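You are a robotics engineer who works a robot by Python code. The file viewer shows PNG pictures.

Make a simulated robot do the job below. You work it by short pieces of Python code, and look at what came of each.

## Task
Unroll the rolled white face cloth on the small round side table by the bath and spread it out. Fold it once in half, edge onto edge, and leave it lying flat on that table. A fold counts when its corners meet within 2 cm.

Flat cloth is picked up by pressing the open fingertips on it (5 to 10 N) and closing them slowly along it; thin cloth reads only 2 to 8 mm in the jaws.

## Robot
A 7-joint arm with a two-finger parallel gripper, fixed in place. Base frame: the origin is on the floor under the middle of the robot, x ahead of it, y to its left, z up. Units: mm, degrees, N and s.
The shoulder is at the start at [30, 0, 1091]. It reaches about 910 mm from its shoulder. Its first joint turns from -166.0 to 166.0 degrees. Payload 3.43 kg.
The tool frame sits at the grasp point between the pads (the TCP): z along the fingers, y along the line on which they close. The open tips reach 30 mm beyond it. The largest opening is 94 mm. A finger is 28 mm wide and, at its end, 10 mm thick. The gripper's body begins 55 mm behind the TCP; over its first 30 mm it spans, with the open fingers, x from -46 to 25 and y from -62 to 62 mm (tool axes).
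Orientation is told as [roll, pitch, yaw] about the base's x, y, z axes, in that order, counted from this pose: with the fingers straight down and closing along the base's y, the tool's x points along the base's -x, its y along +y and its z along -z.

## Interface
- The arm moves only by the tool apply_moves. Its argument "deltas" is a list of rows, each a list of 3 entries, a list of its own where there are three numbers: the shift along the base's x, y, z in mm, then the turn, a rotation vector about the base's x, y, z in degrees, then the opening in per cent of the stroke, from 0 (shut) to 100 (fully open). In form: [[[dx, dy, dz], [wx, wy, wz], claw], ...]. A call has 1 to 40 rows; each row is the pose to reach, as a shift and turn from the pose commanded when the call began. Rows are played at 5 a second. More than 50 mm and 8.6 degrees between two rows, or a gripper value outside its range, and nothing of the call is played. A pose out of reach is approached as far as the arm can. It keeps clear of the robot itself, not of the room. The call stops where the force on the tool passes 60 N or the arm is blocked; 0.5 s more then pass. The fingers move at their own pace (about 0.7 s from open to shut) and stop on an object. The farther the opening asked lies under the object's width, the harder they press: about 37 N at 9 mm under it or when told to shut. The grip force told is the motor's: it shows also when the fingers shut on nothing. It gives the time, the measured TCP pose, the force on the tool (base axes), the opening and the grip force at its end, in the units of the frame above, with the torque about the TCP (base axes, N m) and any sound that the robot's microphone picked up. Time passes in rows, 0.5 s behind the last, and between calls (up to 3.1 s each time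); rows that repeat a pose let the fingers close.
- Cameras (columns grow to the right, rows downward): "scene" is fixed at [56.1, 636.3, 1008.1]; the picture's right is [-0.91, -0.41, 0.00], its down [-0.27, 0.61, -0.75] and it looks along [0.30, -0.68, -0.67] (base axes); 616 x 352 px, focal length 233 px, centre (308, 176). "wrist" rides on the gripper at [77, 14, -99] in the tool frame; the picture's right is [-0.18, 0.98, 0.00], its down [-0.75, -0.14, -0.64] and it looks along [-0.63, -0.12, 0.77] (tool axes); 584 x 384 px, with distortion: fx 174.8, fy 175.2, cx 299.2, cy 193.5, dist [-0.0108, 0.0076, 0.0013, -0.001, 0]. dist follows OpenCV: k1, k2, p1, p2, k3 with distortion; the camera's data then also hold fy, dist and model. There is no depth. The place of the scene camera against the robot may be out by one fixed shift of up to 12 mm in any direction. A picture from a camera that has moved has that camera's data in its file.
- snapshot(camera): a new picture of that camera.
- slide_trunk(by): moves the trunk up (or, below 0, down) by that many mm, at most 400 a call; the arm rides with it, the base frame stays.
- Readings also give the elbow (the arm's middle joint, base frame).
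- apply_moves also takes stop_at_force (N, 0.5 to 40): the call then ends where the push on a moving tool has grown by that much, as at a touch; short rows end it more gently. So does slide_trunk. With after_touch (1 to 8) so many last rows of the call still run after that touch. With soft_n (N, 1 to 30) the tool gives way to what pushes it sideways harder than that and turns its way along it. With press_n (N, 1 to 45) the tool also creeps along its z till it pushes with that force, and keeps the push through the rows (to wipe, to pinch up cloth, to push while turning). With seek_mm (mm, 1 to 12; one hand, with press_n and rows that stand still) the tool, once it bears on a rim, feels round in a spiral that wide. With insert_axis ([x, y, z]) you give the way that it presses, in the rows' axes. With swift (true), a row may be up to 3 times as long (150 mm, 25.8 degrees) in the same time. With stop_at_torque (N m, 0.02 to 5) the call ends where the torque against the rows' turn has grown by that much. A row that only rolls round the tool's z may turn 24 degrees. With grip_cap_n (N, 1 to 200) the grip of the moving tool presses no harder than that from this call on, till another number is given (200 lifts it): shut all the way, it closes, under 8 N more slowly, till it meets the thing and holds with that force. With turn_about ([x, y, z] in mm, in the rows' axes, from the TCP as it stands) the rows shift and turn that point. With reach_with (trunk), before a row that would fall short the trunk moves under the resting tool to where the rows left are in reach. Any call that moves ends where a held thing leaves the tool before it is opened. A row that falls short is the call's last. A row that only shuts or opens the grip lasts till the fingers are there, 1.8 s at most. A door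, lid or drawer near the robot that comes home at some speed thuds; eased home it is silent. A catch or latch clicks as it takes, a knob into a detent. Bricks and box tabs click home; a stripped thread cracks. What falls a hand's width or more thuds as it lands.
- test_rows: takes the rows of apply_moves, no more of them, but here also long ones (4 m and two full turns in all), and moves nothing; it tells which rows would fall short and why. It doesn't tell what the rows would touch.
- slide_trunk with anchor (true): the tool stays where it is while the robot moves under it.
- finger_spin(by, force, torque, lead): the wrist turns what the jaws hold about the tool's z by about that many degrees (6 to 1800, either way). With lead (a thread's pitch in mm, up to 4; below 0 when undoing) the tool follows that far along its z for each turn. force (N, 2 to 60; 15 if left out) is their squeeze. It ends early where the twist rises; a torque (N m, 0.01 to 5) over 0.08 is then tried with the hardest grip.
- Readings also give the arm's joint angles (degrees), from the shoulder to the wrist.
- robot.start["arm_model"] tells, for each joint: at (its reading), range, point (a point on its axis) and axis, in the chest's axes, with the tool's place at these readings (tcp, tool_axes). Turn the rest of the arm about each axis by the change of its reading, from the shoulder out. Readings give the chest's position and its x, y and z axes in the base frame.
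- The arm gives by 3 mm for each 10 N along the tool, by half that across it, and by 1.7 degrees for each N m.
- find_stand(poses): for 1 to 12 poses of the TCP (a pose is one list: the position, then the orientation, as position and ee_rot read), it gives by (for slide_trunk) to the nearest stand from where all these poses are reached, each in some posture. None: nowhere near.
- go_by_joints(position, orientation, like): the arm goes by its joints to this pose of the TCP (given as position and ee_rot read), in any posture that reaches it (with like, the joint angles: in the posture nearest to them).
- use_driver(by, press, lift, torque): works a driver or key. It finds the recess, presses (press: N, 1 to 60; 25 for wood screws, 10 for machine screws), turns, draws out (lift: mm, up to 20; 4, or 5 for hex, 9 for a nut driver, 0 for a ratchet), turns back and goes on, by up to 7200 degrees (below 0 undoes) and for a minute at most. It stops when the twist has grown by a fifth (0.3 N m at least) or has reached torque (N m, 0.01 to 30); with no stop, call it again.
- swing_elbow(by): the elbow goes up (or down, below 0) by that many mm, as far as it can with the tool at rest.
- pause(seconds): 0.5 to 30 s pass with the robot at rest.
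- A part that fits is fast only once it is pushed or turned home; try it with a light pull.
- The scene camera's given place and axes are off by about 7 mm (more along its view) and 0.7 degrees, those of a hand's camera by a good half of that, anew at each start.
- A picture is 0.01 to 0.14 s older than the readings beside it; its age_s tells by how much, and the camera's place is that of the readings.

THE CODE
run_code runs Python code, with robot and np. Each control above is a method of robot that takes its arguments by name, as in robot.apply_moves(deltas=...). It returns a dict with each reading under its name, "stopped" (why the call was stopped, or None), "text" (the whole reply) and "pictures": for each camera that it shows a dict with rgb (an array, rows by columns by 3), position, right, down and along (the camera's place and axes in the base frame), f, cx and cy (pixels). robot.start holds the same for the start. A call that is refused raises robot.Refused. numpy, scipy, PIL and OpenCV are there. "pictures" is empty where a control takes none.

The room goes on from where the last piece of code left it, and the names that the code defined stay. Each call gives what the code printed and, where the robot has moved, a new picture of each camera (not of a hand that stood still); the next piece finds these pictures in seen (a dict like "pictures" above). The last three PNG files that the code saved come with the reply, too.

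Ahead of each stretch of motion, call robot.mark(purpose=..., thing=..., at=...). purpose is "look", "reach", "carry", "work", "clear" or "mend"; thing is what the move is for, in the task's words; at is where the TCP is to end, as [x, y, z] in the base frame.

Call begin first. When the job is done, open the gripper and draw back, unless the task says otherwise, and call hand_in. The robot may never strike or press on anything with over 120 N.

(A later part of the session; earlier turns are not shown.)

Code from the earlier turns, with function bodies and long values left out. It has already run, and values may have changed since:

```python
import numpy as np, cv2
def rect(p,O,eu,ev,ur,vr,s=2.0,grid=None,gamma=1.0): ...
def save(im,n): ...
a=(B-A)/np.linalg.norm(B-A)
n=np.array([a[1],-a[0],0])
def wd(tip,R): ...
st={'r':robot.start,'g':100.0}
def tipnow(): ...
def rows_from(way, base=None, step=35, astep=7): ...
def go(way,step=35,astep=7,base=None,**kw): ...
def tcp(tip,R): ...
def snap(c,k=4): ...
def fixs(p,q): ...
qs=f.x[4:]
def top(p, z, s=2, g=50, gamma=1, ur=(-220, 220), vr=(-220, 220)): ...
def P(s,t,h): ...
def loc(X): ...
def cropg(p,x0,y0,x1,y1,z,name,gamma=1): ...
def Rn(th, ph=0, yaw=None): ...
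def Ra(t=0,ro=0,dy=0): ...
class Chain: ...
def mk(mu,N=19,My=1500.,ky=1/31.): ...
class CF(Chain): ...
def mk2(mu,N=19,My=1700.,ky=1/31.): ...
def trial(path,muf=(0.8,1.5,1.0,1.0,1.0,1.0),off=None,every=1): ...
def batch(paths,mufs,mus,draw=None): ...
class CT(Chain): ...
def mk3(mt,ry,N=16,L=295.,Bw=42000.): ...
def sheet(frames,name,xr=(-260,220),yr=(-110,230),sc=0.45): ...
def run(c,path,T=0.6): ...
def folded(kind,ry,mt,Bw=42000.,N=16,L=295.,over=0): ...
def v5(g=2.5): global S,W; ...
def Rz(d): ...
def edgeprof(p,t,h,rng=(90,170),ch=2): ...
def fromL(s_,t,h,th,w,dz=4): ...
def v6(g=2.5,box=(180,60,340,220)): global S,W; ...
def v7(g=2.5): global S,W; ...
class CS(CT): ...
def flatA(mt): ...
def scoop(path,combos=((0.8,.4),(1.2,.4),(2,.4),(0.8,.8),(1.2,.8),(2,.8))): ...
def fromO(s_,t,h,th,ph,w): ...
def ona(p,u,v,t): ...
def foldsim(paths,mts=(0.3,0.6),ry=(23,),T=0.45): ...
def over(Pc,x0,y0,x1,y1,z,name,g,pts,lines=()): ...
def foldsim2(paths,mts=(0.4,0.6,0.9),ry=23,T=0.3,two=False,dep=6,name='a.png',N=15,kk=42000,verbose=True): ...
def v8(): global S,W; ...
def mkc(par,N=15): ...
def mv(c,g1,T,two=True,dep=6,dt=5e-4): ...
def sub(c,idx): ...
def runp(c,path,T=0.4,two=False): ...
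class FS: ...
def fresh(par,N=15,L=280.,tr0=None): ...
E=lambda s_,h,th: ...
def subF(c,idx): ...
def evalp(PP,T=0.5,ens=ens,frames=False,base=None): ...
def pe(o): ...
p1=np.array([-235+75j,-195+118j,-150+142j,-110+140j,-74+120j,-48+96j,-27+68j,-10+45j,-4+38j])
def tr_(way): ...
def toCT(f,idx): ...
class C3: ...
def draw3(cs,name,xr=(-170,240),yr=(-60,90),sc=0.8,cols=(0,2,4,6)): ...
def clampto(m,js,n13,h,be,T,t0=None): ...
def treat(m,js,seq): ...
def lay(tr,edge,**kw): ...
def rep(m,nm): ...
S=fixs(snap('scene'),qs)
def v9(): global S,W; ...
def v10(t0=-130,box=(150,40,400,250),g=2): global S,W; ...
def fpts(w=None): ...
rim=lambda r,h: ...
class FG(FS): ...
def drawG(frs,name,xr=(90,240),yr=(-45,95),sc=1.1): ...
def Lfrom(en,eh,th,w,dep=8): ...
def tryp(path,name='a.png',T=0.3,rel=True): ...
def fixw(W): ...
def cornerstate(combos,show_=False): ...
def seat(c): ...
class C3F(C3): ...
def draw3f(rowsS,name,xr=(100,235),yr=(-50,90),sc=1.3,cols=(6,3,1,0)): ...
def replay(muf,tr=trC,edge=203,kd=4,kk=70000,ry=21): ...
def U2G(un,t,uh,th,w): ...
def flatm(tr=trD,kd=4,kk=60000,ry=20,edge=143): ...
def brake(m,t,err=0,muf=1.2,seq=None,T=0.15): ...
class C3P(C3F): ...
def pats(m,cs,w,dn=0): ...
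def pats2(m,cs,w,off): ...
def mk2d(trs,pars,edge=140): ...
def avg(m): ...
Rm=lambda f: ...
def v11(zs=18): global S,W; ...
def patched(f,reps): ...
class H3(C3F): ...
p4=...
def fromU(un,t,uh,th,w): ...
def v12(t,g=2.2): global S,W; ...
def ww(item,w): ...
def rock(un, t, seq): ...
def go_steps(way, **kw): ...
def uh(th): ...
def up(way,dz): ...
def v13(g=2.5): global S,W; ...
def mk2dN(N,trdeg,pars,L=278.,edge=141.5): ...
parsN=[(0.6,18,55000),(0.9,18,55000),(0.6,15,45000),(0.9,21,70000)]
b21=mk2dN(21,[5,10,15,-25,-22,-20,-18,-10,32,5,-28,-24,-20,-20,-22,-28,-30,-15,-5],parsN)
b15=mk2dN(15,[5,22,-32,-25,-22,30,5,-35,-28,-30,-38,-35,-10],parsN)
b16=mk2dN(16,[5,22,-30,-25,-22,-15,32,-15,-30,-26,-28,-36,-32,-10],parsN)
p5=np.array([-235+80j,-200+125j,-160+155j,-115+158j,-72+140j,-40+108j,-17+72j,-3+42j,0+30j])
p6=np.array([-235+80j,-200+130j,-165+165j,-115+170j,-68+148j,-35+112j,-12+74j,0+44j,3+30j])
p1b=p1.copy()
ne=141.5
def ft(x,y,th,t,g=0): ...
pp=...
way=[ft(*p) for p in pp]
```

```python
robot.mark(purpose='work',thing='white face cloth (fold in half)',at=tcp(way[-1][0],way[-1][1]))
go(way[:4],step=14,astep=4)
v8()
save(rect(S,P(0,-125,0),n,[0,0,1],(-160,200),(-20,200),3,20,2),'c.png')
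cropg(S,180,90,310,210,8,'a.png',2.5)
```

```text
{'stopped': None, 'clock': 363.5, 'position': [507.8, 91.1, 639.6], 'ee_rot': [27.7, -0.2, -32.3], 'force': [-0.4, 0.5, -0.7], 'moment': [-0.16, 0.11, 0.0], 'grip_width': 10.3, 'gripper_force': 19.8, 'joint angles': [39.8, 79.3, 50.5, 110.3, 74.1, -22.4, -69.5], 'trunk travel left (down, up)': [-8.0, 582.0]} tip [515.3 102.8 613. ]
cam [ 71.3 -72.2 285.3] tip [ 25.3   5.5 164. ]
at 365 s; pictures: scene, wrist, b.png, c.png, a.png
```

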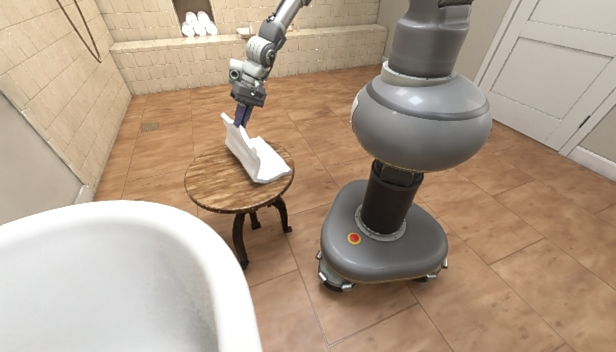

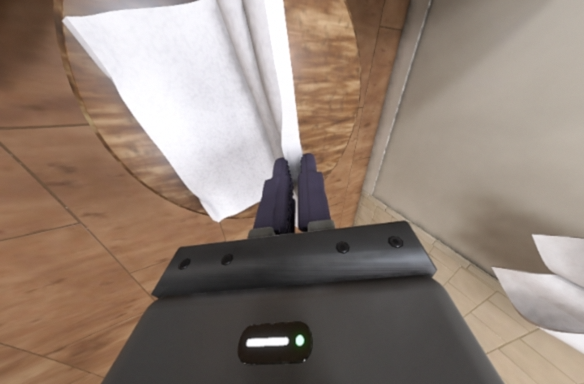

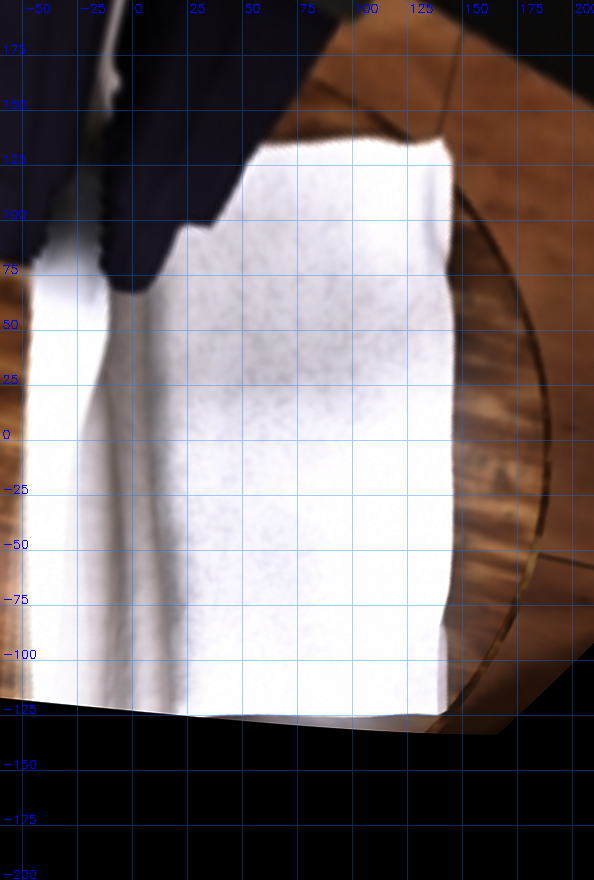

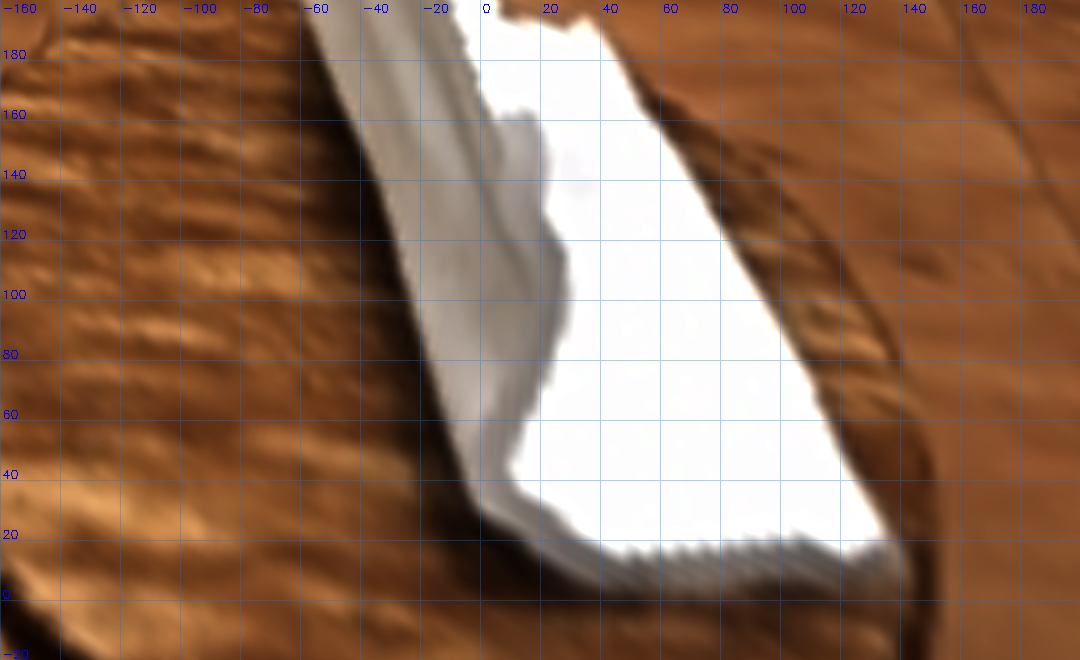

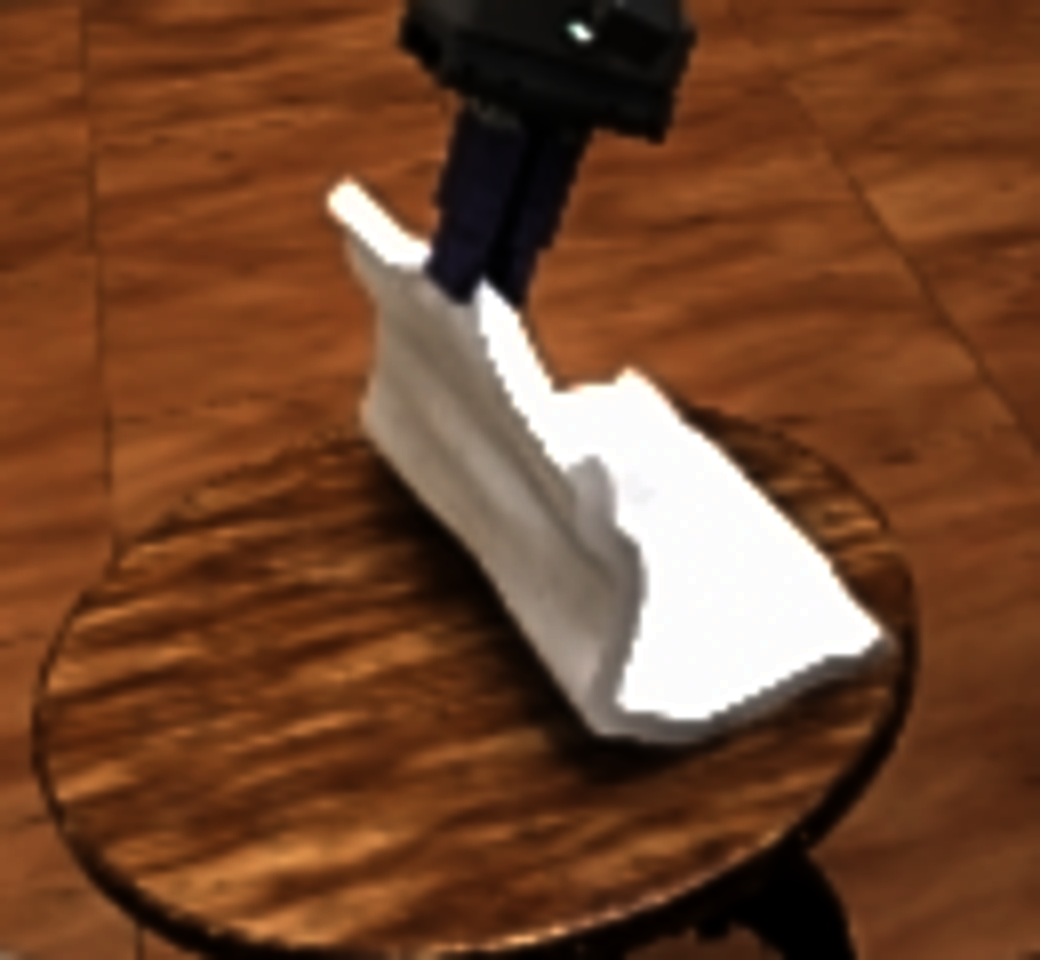

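```python
go(way[4:7],step=14,astep=4)
v8()
save(rect(S,P(0,-125,0),n,[0,0,1],(-60,200),(-20,130),4,20,2),'c.png')
cropg(S,205,90,320,200,8,'a.png',2.5)
```

```text
{'stopped': None, 'clock': 368.1, 'position': [453.7, -2.9, 535.4], 'ee_rot': [57.2, -0.1, -31.7], 'force': [-0.5, -0.1, -0.2], 'moment': [-0.12, 0.07, 0.02], 'grip_width': 10.3, 'gripper_force': 19.7, 'joint angles': [63.3, 100.2, 37.9, 100.3, 48.7, 14.7, -78.9], 'trunk travel left (down, up)': [-8.0, 582.0]} tip [467.   18.5 519.1]
cam [222.7 -68.5 150.7] tip [122.4   9.1  70.1]
at 368 s; pictures: scene, wrist, b.png, c.png, a.png
```

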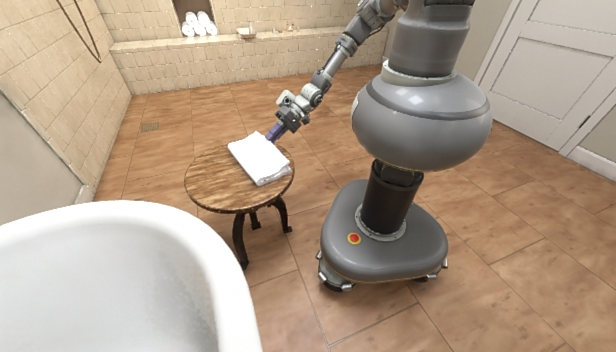

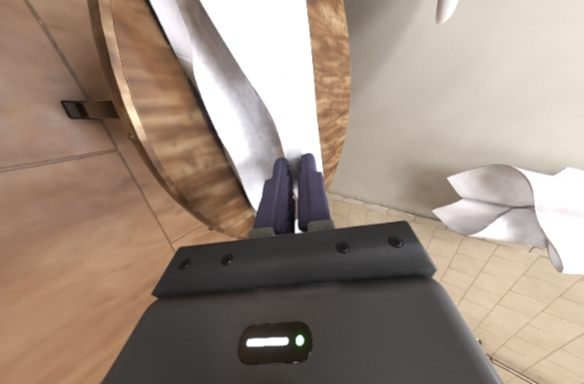

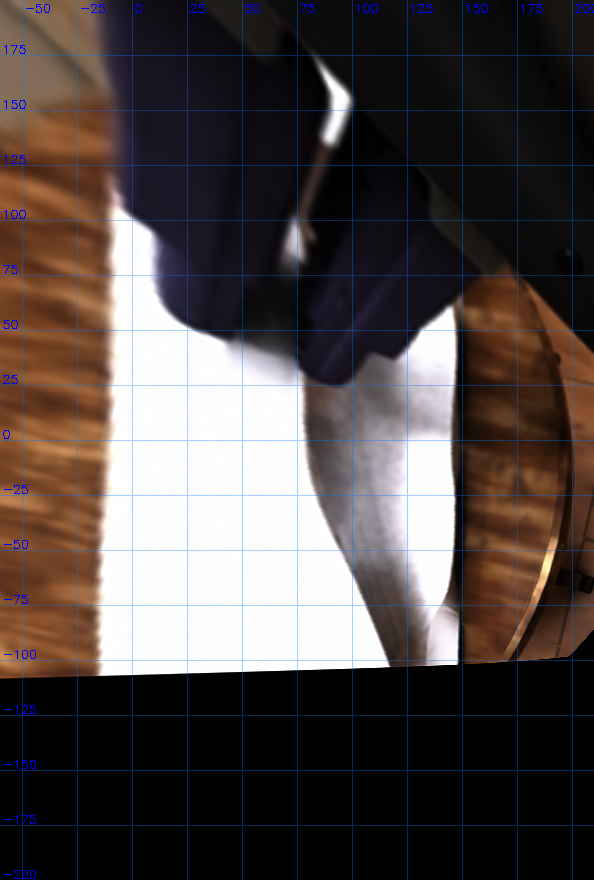

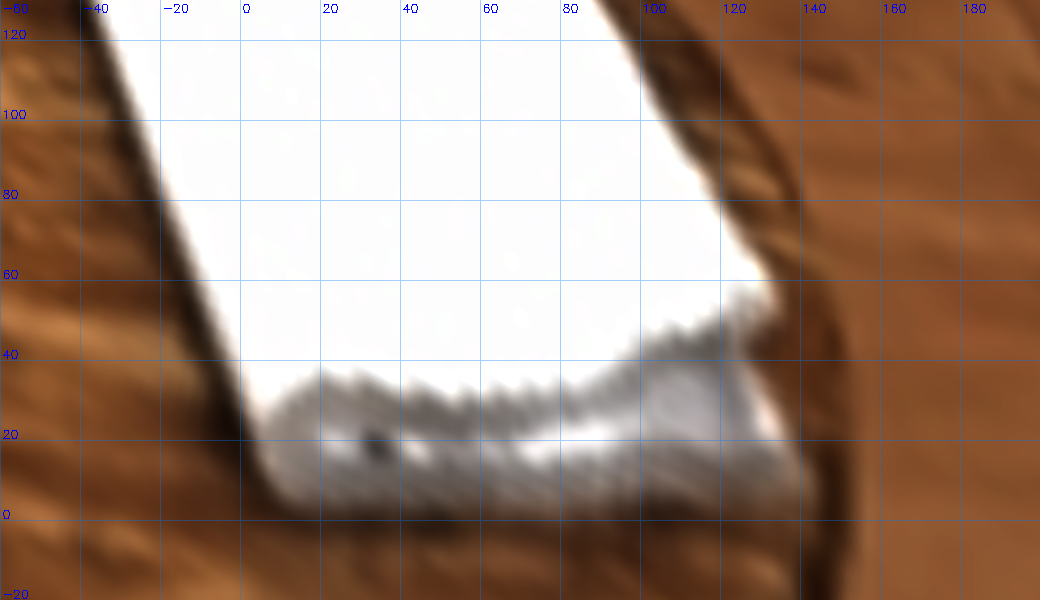

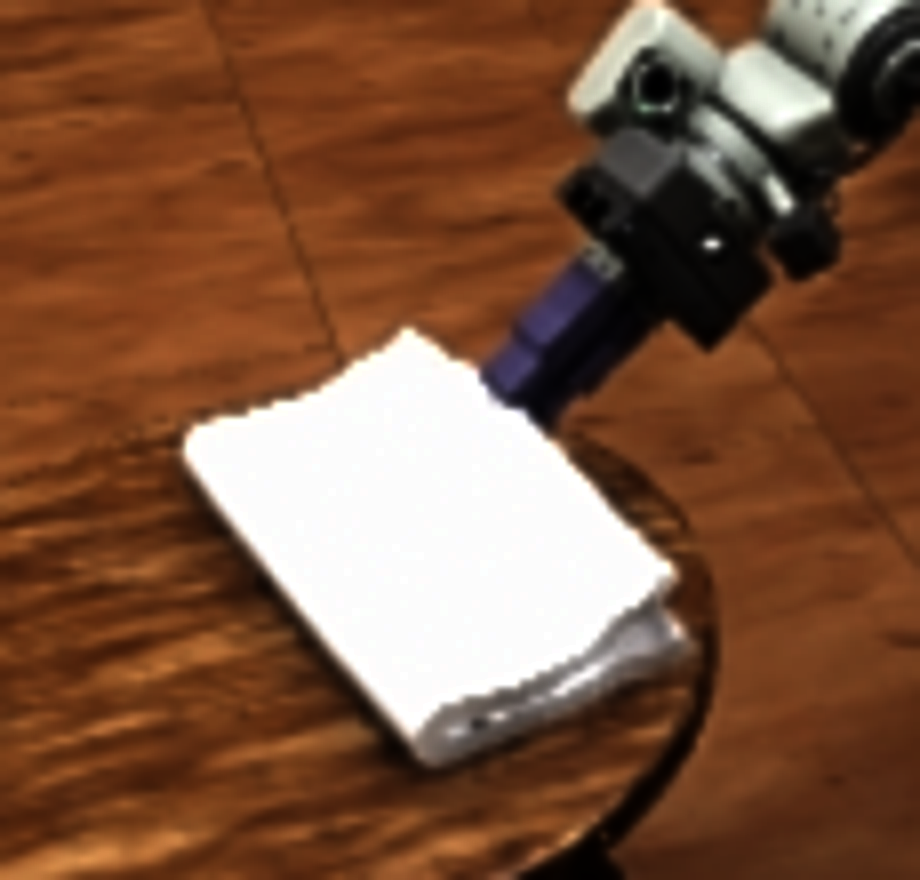

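```python
w2=[ft(-3,48,61,9.5),ft(1,35,64,9.5)]
robot.mark(purpose='work',thing='white face cloth (fold in half)',at=tcp(w2[-1][0],w2[-1][1]))
go(w2,step=10,astep=3,stop_at_force=8)
v8()
save(rect(S,P(0,-125,0),n,[0,0,1],(-60,200),(-20,130),4,20,2),'c.png')
cropg(S,205,90,320,200,8,'a.png',2.5)
```

```text
{'stopped': None, 'clock': 370.7, 'position': [445.7, -17.5, 496.2], 'ee_rot': [63.9, 0.1, -32.0], 'force': [-0.2, 0.3, -0.2], 'moment': [-0.13, 0.08, -0.01], 'grip_width': 10.3, 'gripper_force': 19.6, 'joint angles': [63.7, 106.5, 33.8, 90.1, 45.0, 27.4, -78.7], 'trunk travel left (down, up)': [-8.0, 582.0]} tip [460.    5.4 483. ]
cam [245.  -69.7 103.2] tip [137.3  10.2  34. ]
at 371 s; pictures: scene, wrist, b.png, c.png, a.png
```

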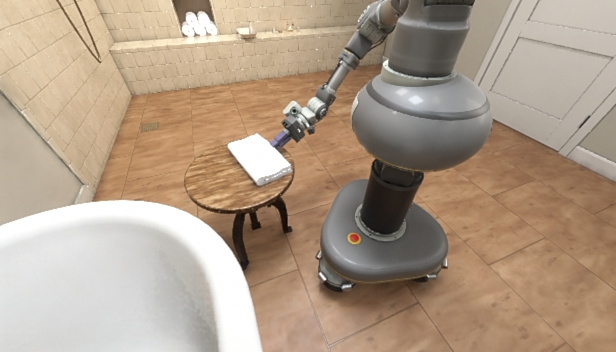

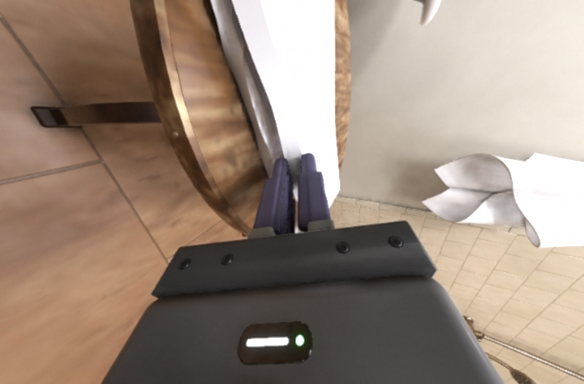

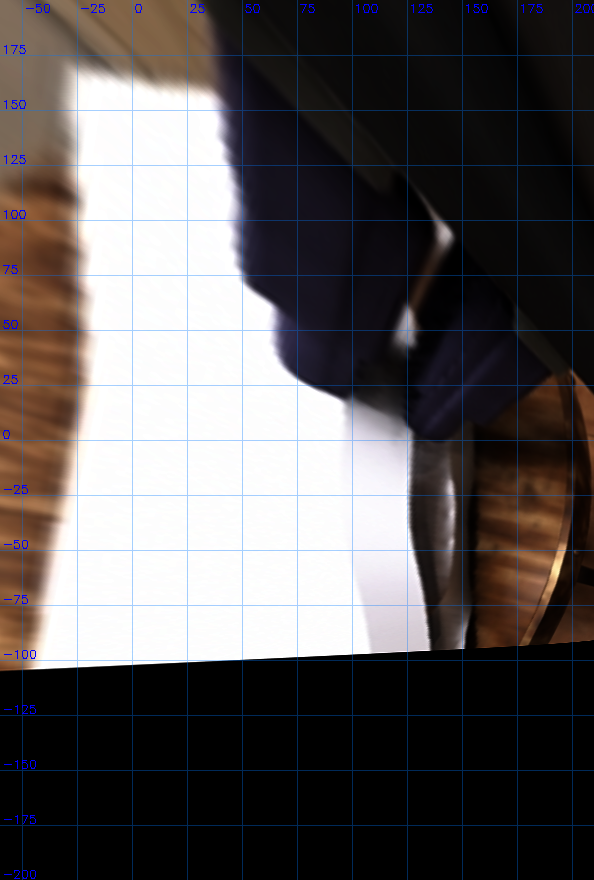

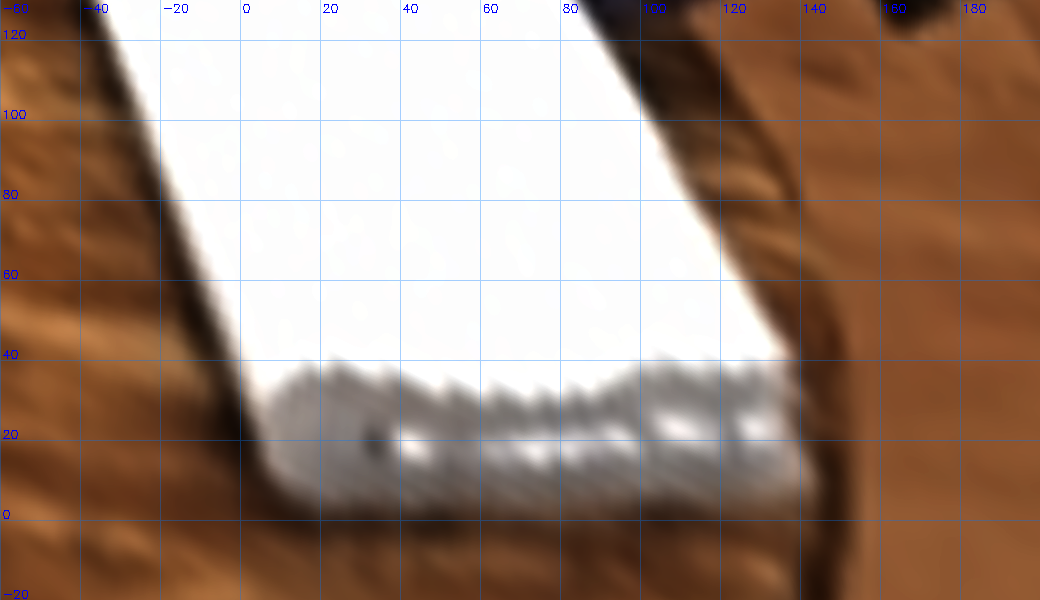

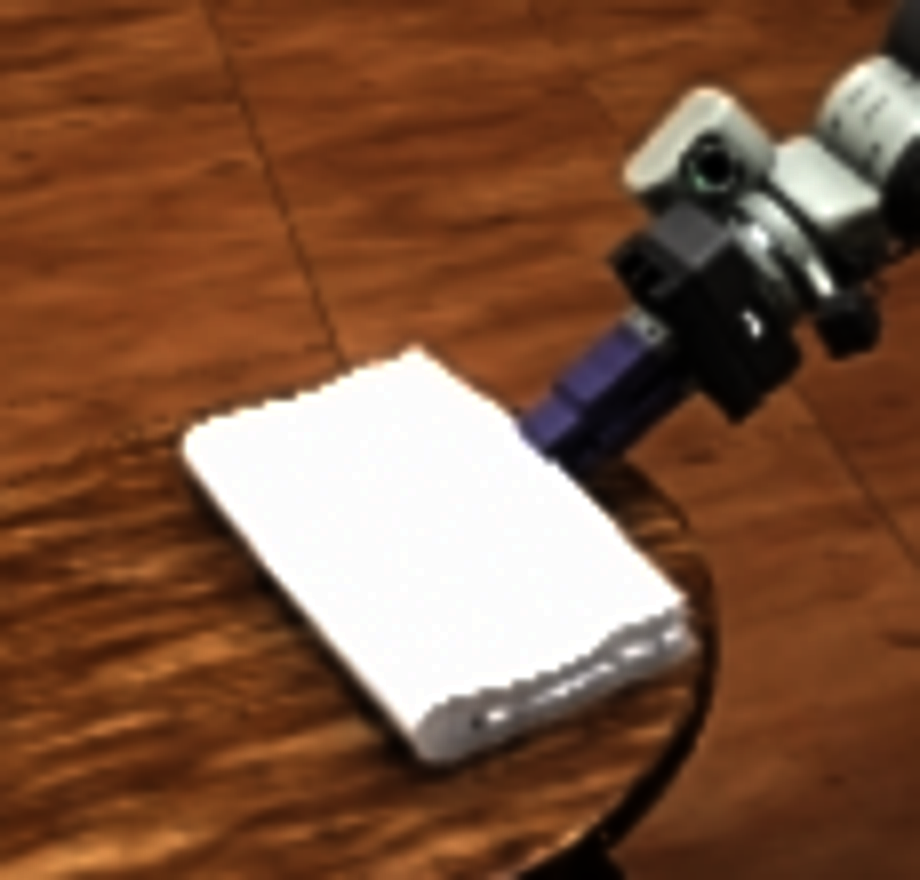

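```python
W=snap('wrist');Wf=fixw(W)
save(rect(Wf,P(144,0,0),a,[0,0,1],(-140,160),(-20,70),3.5,10,1),'a.png')
cropg(W,190,0,360,250,4,'b.png',1)
save(top(S,449+30,2.5,20,2,ur=(-40,200),vr=(-170,170)),'c.png')
print(loc(Wf['position']))
```

```text
[245.  -69.7 103.2]
at 371 s; pictures: a.png, b.png, c.png
```

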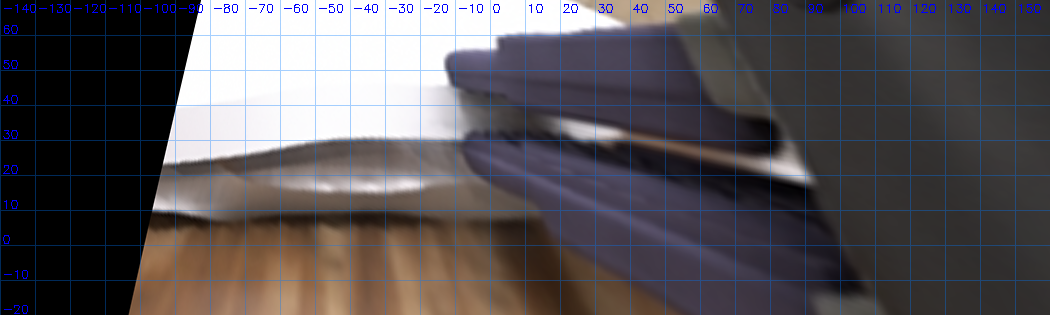

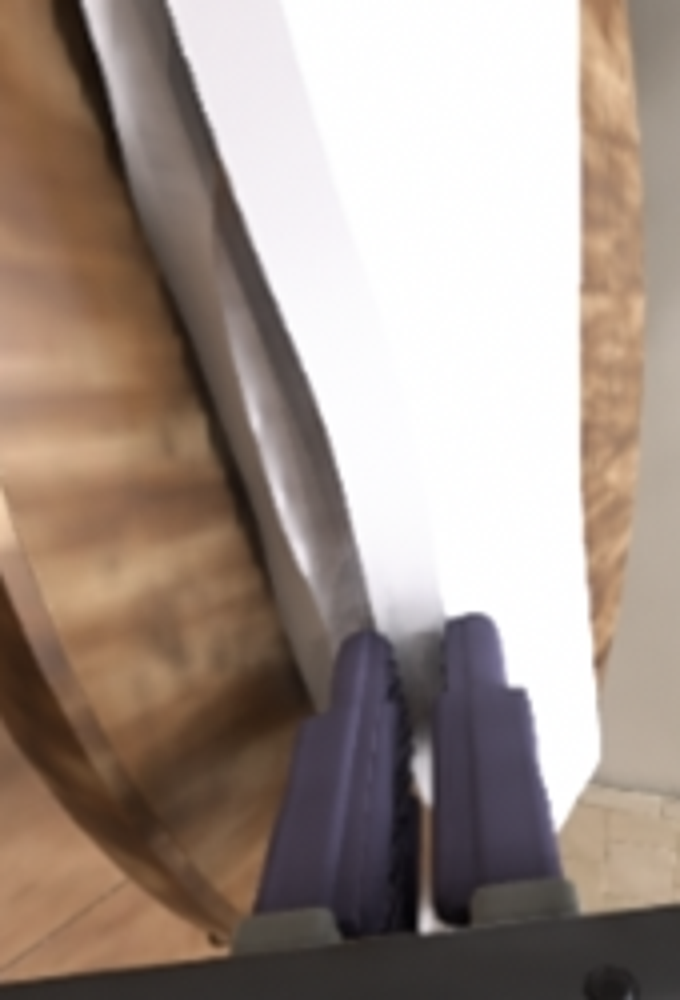

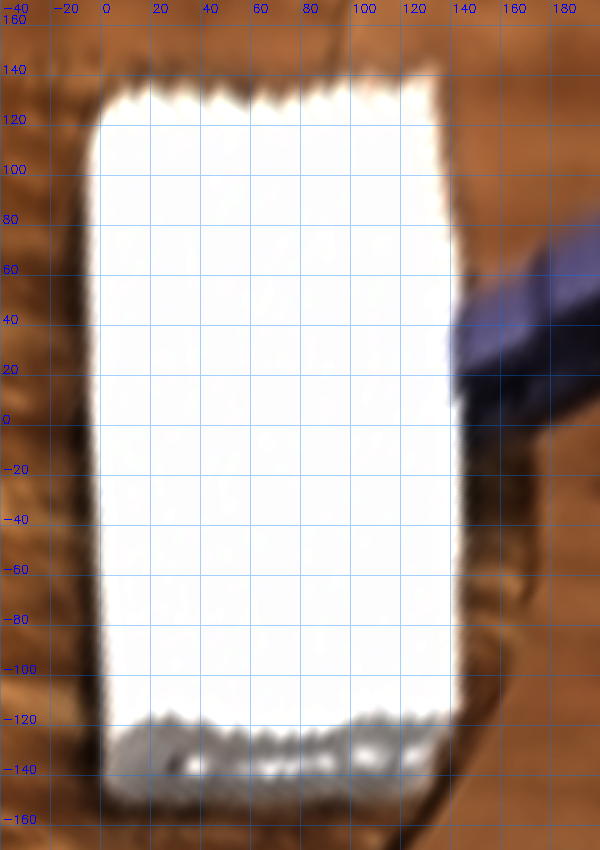

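```python
def ray(p,u,v):
    d=np.array(p['along'])+np.array(p['right'])*(u-p['cx'])/p['f']+np.array(p['down'])*(v-p['cy'])/p['f'];return np.array(p['position'],float),d
def ath(p,u,v,h):
    o,d=ray(p,u,v);return loc(o+d*(449+h-o[2])/d[2])
for h in (13,18,22): print('far low',h,ath(S,180+630/8-.5,90+370/8-.5,h),'near low',ath(S,180+888/8-.5,90+635/8-.5,h))
for h in (28,33,38,43): print('far top',h,ath(S,205+418/8-.5,90+347/8-.5,h),'near top',ath(S,205+686/8-.5,90+600/8-.5,h))
save(rect(S,P(0,134,0),n,[0,0,1],(-40,200),(-20,80),4,10,2),'a.png')
save(rect(Wf,P(0,134,0),n,[0,0,1],(-40,200),(-20,80),4,10,1),'b.png')
cropg(W,270,150,360,250,8,'c.png',1)
```

```text
far low 13 [138.1 140.9  13. ] near low [ 141.1 -118.7   13. ]
far low 18 [135.3 133.6  18. ] near low [ 138.2 -123.8   18. ]
far low 22 [133.  127.7  22. ] near low [ 135.9 -127.8   22. ]
far top 28 [133.9 142.2  28. ] near top [ 144.1 -112.8   28. ]
far top 33 [131.  134.6  33. ] near top [ 141.2 -118.1   33. ]
far top 38 [128.1 127.1  38. ] near top [ 138.2 -123.3   38. ]
far top 43 [125.2 119.5  43. ] near top [ 135.2 -128.5   43. ]
at 371 s; pictures: a.png, b.png, c.png
```

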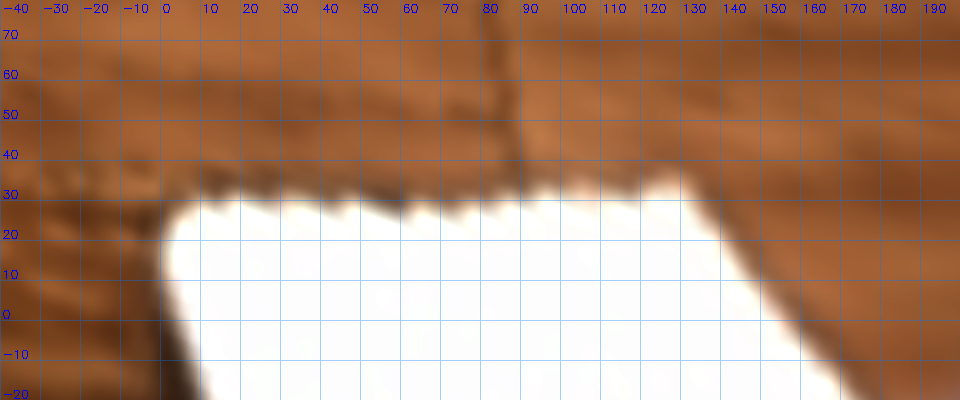

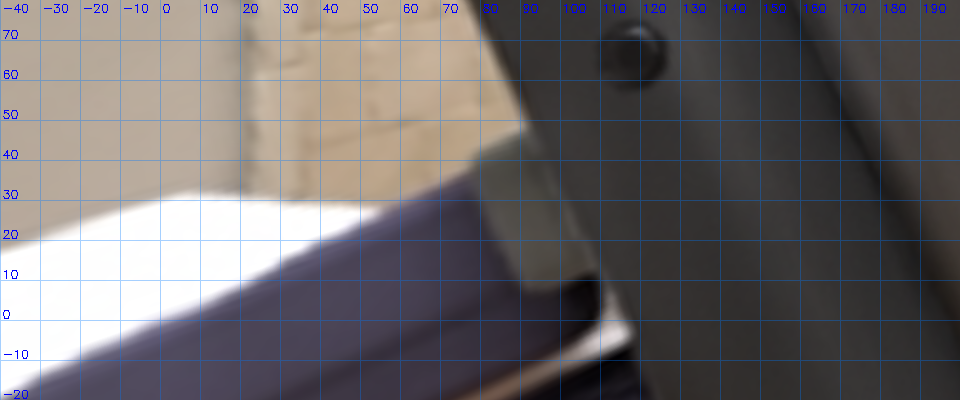

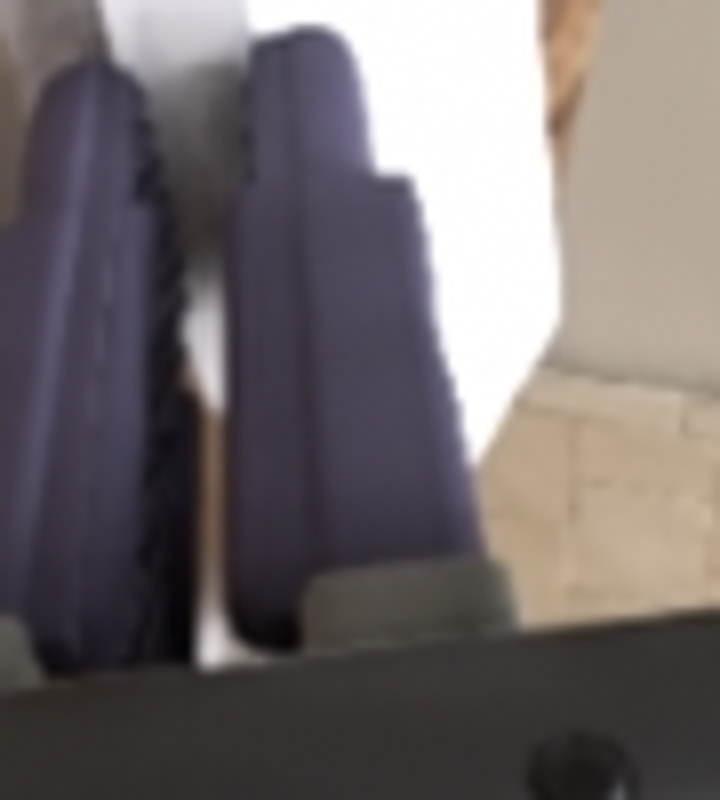

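```python
t0=loc(tipnow());R64=Rn(64,0)
up=np.array([-np.cos(np.radians(64)),0,np.sin(np.radians(64))])
t1=t0+up*6+np.array([2,0,0])
wr=[(P(*(t0+np.array([1,0,0]))),R64,18),(P(*(t0+up*3+np.array([2,0,0]))),R64,26),(P(*t1),R64,28,2),
    (P(*(t1+np.array([8,0,0]))),R64,28,2),(P(*(t1+np.array([26,0,5]))),R64,30,2),
    (P(190,0,85),Rn(58,0),55),(P(205,-25,150),Rn(46,0),90)]
rows=rows_from(wr,None,25,6);print(len(rows),robot.test_rows(deltas=rows)['text'])
robot.mark(purpose='clear',thing='white face cloth',at=tcp(wr[-1][0],wr[-1][1]))
go(wr,step=25,astep=6)
v8()
save(rect(S,P(0,-125,0),n,[0,0,1],(-60,200),(-20,130),4,20,2),'c.png')
cropg(S,205,90,320,200,8,'a.png',2.5)
save(top(fixw(W),449+26,2.5,20,2,ur=(-40,200),vr=(-170,170)),'b.png')
```

```text
13 every row is in reach
{'stopped': None, 'clock': 373.9, 'position': [381.7, -52.5, 619.8], 'ee_rot': [45.9, -0.2, -32.1], 'force': [-0.6, -0.7, -0.4], 'moment': [-0.03, -0.04, 0.01], 'grip_width': 84.4, 'gripper_force': 0.0, 'joint angles': [73.6, 82.5, 38.6, 122.7, 49.3, 2.4, -76.7], 'trunk travel left (down, up)': [-8.0, 582.0]} tip [393.2 -34.3 598.9]
cam [ 288.2 -103.8  250.7] tip [206.3 -25.4 149.9]
at 374 s; pictures: scene, wrist, c.png, a.png, b.png
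```

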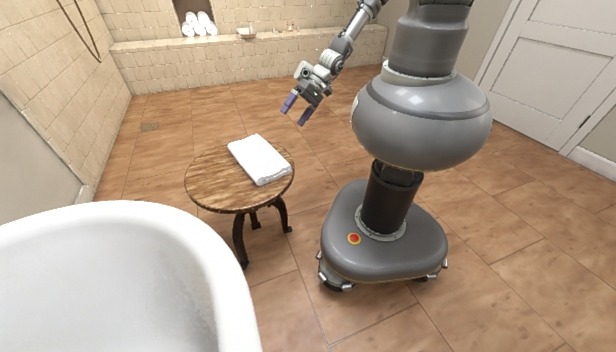

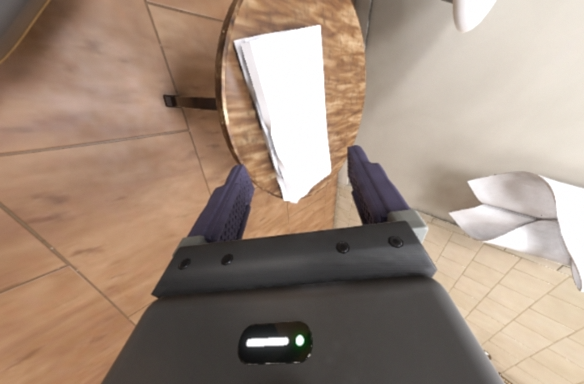

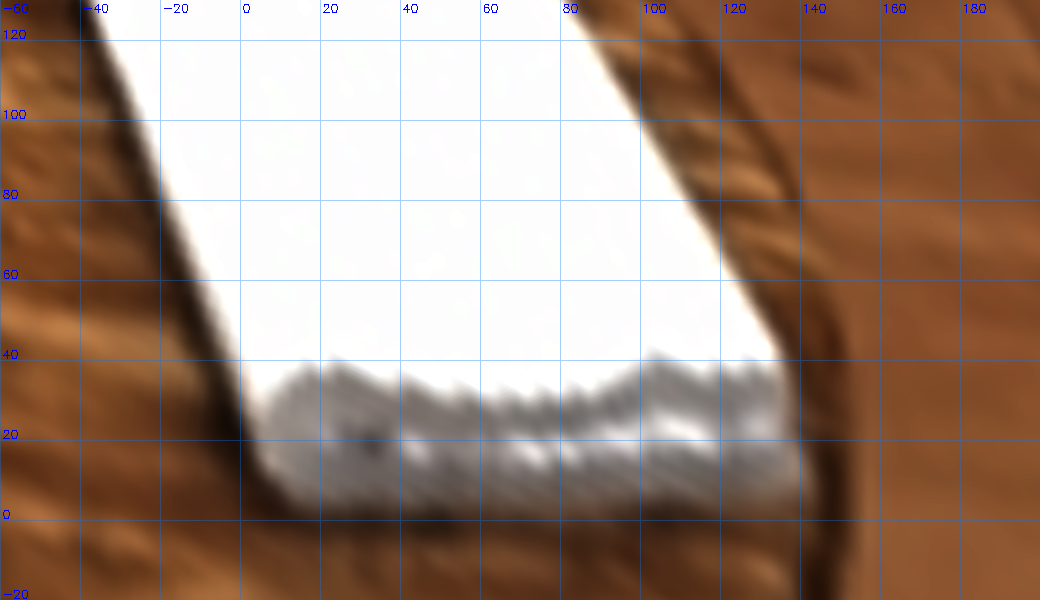

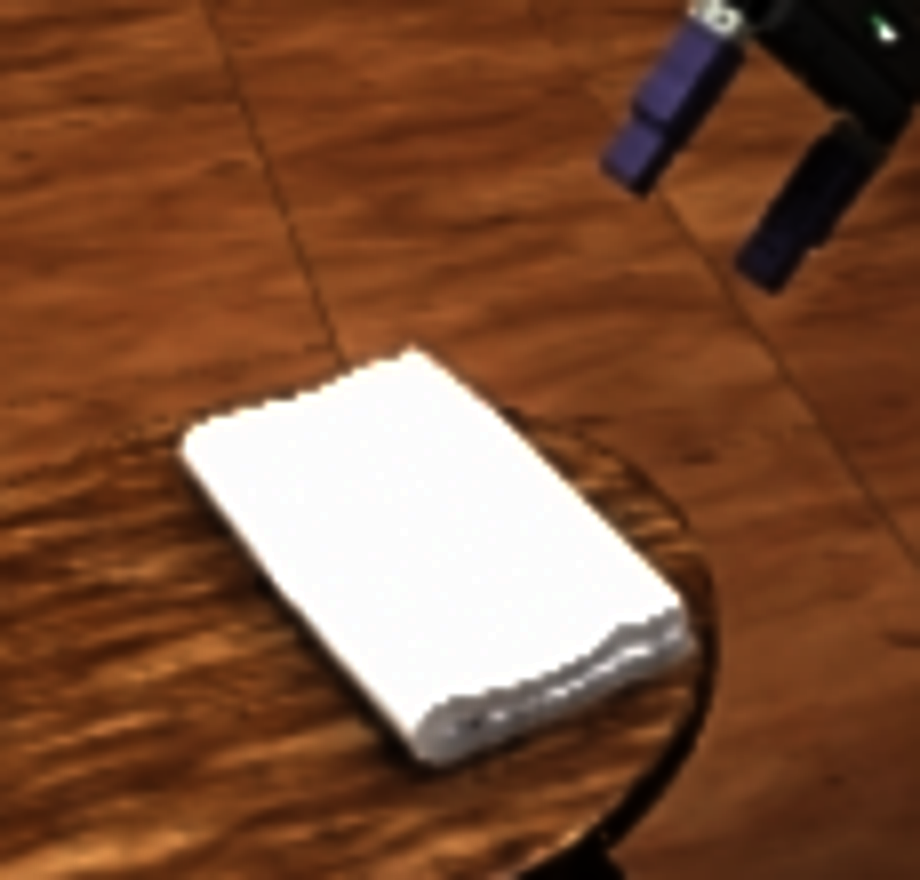

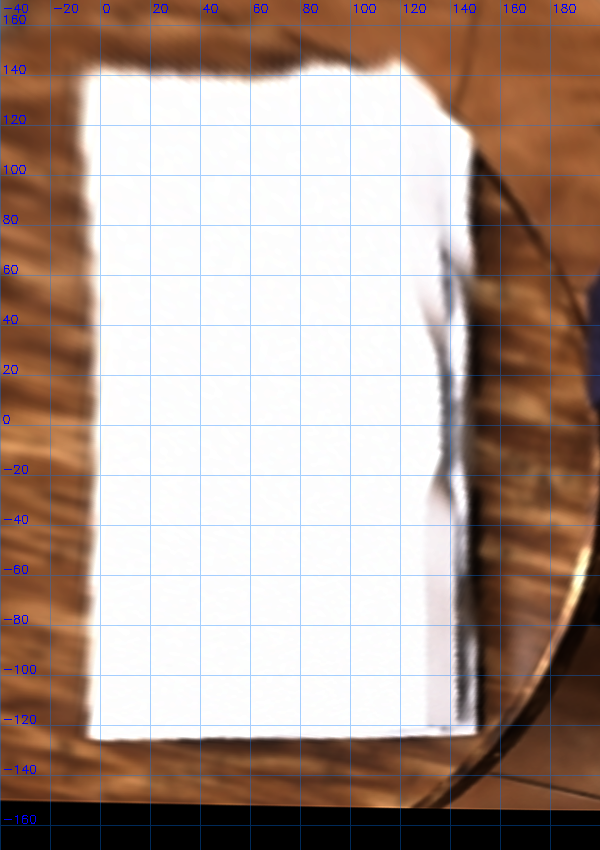

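```python
Ws=[snap('wrist') for i in range(6)];W=dict(Ws[0]);W['rgb']=np.mean([x['rgb'] for x in Ws],0).round().astype(np.uint8)
Wf=fixw(W)
save(rect(Wf,P(141,0,0),a,[0,0,1],(-150,160),(-20,70),4,10,4),'a.png')
cropg(W,225,20,285,80,14,'b.png',4)
cropg(W,260,150,320,210,14,'c.png',6)
```

```text
at 374 s; pictures: a.png, b.png, c.png
```

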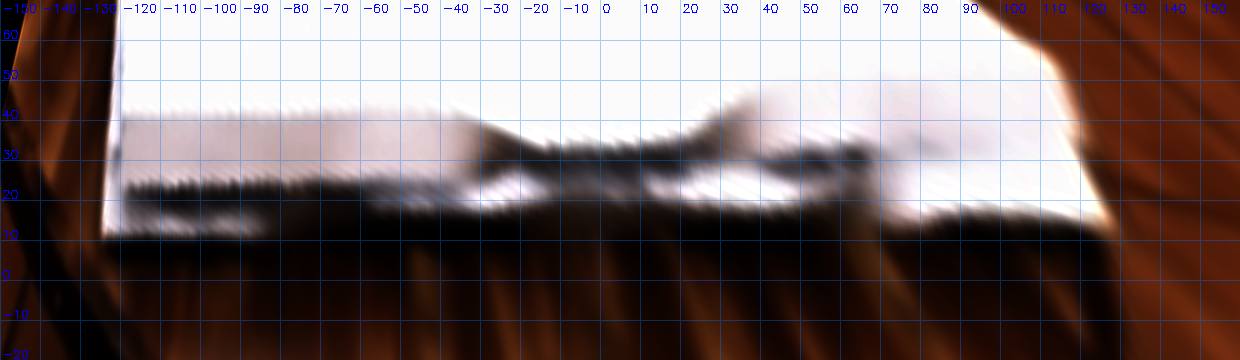

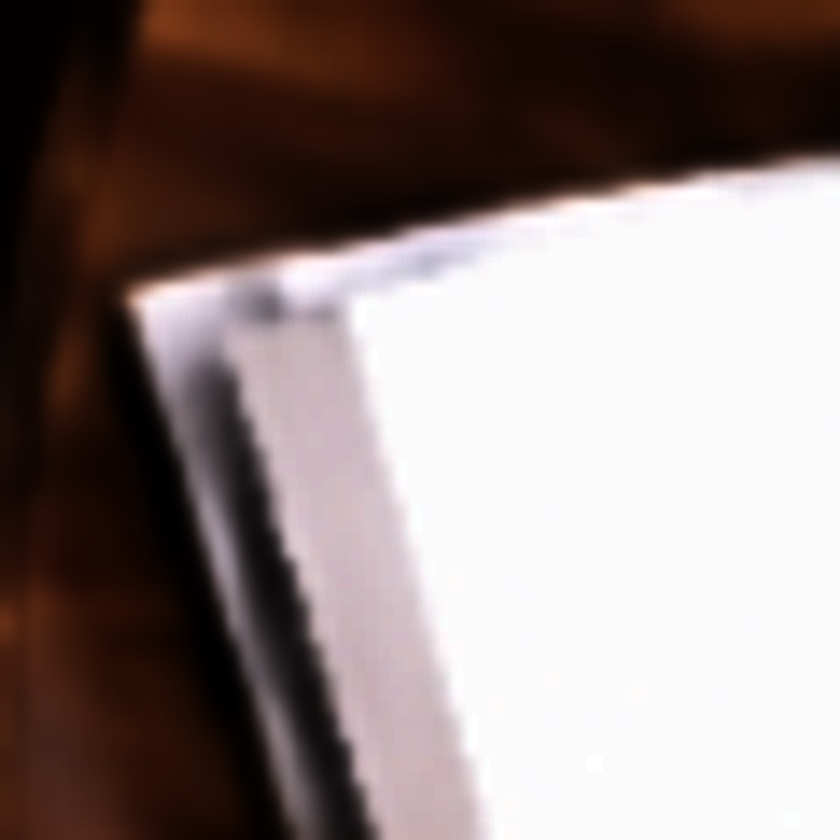

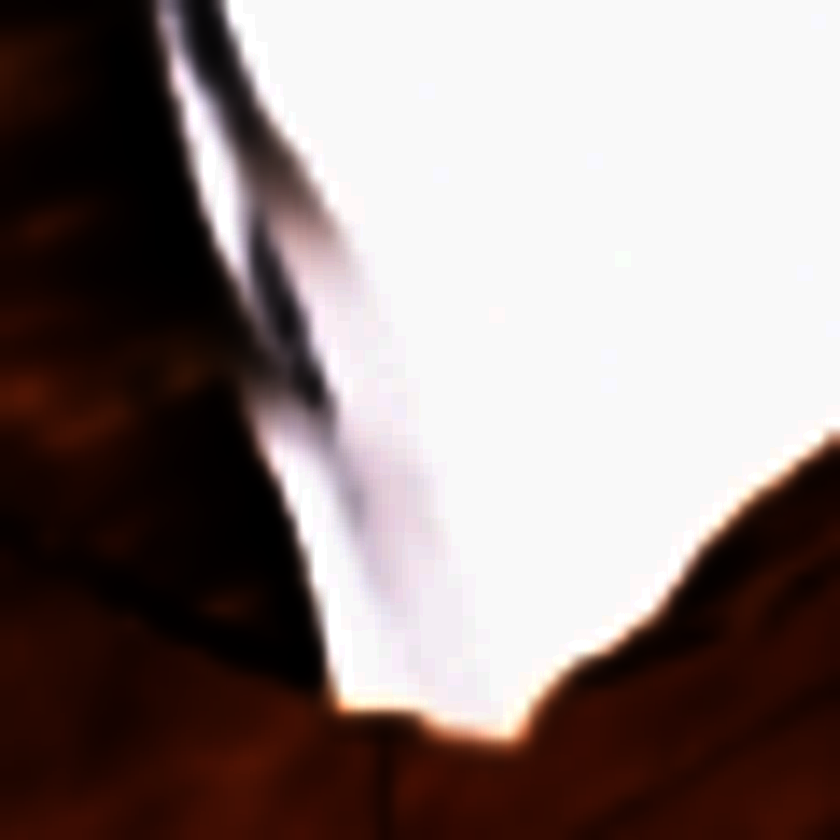

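```python
def wray(p,u,v):
    K=np.array([[p['f'],0,p['cx']],[0,p.get('fy',p['f']),p['cy']],[0,0,1]])
    x,y=cv2.undistortPoints(np.array([[[u,v]]],float),K,np.array(p.get('dist',[0]*5),float))[0,0]
    d=np.array(p['along'])+np.array(p['right'])*x+np.array(p['down'])*y
    return np.array(p['position'],float),d/np.linalg.norm(d)
def tr2(r1,r2):
    A=np.zeros((3,3));b=np.zeros(3)
    for o,d in (r1,r2):
        M=np.eye(3)-np.outer(d,d);A+=M;b+=M@o
    X=np.linalg.solve(A,b);return X,np.linalg.norm((np.eye(3)-np.outer(r1[1],r1[1]))@(X-r1[0]))*2
def wh(p,u,v,h):
    o,d=wray(p,u,v);return loc(o+d*(449+h-o[2])/d[2])
Wb=dict(Wf);Wb['cx']+=1.5
nb=lambda x,y:(225+x/14-.5,20+y/14-.5);fb=lambda x,y:(260+x/14-.5,150+y/14-.5);sb=lambda x,y:(205+x/8-.5,90+y/8-.5)
for nm,wp,sp in [('near top top',nb(345,305),sb(684,603)),('near low bottom',nb(125,295),sb(694,655)),('far top top',fb(520,742),sb(414,346))]:
    X,e=tr2(wray(Wb,*wp),wray(S,*sp));print(nm,loc(X),round(e,1))
for nm,wp,hs in [('near low bottom',nb(125,295),(2,5,8)),('near top bottom',nb(220,322),(16,20,24)),('near top top',nb(345,305),(28,32,36)),('far low bottom',fb(338,710),(2,6,10)),('far low top',fb(420,712),(14,18,22)),('far top top',fb(520,742),(28,32,36))]:
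    print(nm,[wh(Wb,*wp,h).tolist() for h in hs])
Ss=[fixs(snap('scene'),qs) for i in range(12)];S=dict(Ss[0]);S['rgb']=np.mean([x['rgb'] for x in Ss],0).round().astype(np.uint8)
save(rect(S,P(0,-122,0),n,[0,0,1],(-10,170),(-10,60),7,10,1.5),'a.png')
cropg(S,270,155,300,185,28,'b.png',1.5)
```

```text
near top top [ 138.3 -120.4   34.5] 0.8
near low bottom [ 140.  -125.2    6.3] 0.0
far top top [128.6 133.5  34.8] 0.4
near low bottom [[137.4, -125.6, 2.0], [139.3, -125.3, 5.0], [141.1, -125.1, 8.0]]
near top bottom [[137.9, -121.8, 16.0], [140.4, -121.5, 20.0], [143.0, -121.2, 24.0]]
near top top [[133.5, -120.6, 28.0], [136.3, -120.3, 32.0], [139.0, -120.0, 36.0]]
far low bottom [[136.8, 136.8, 2.0], [139.3, 133.0, 6.0], [141.7, 129.1, 10.0]]
far low top [[130.4, 136.3, 14.0], [133.0, 132.3, 18.0], [135.7, 128.2, 22.0]]
far top top [[123.8, 140.7, 28.0], [126.7, 136.3, 32.0], [129.7, 131.9, 36.0]]
at 374 s; pictures: a.png, b.png
```

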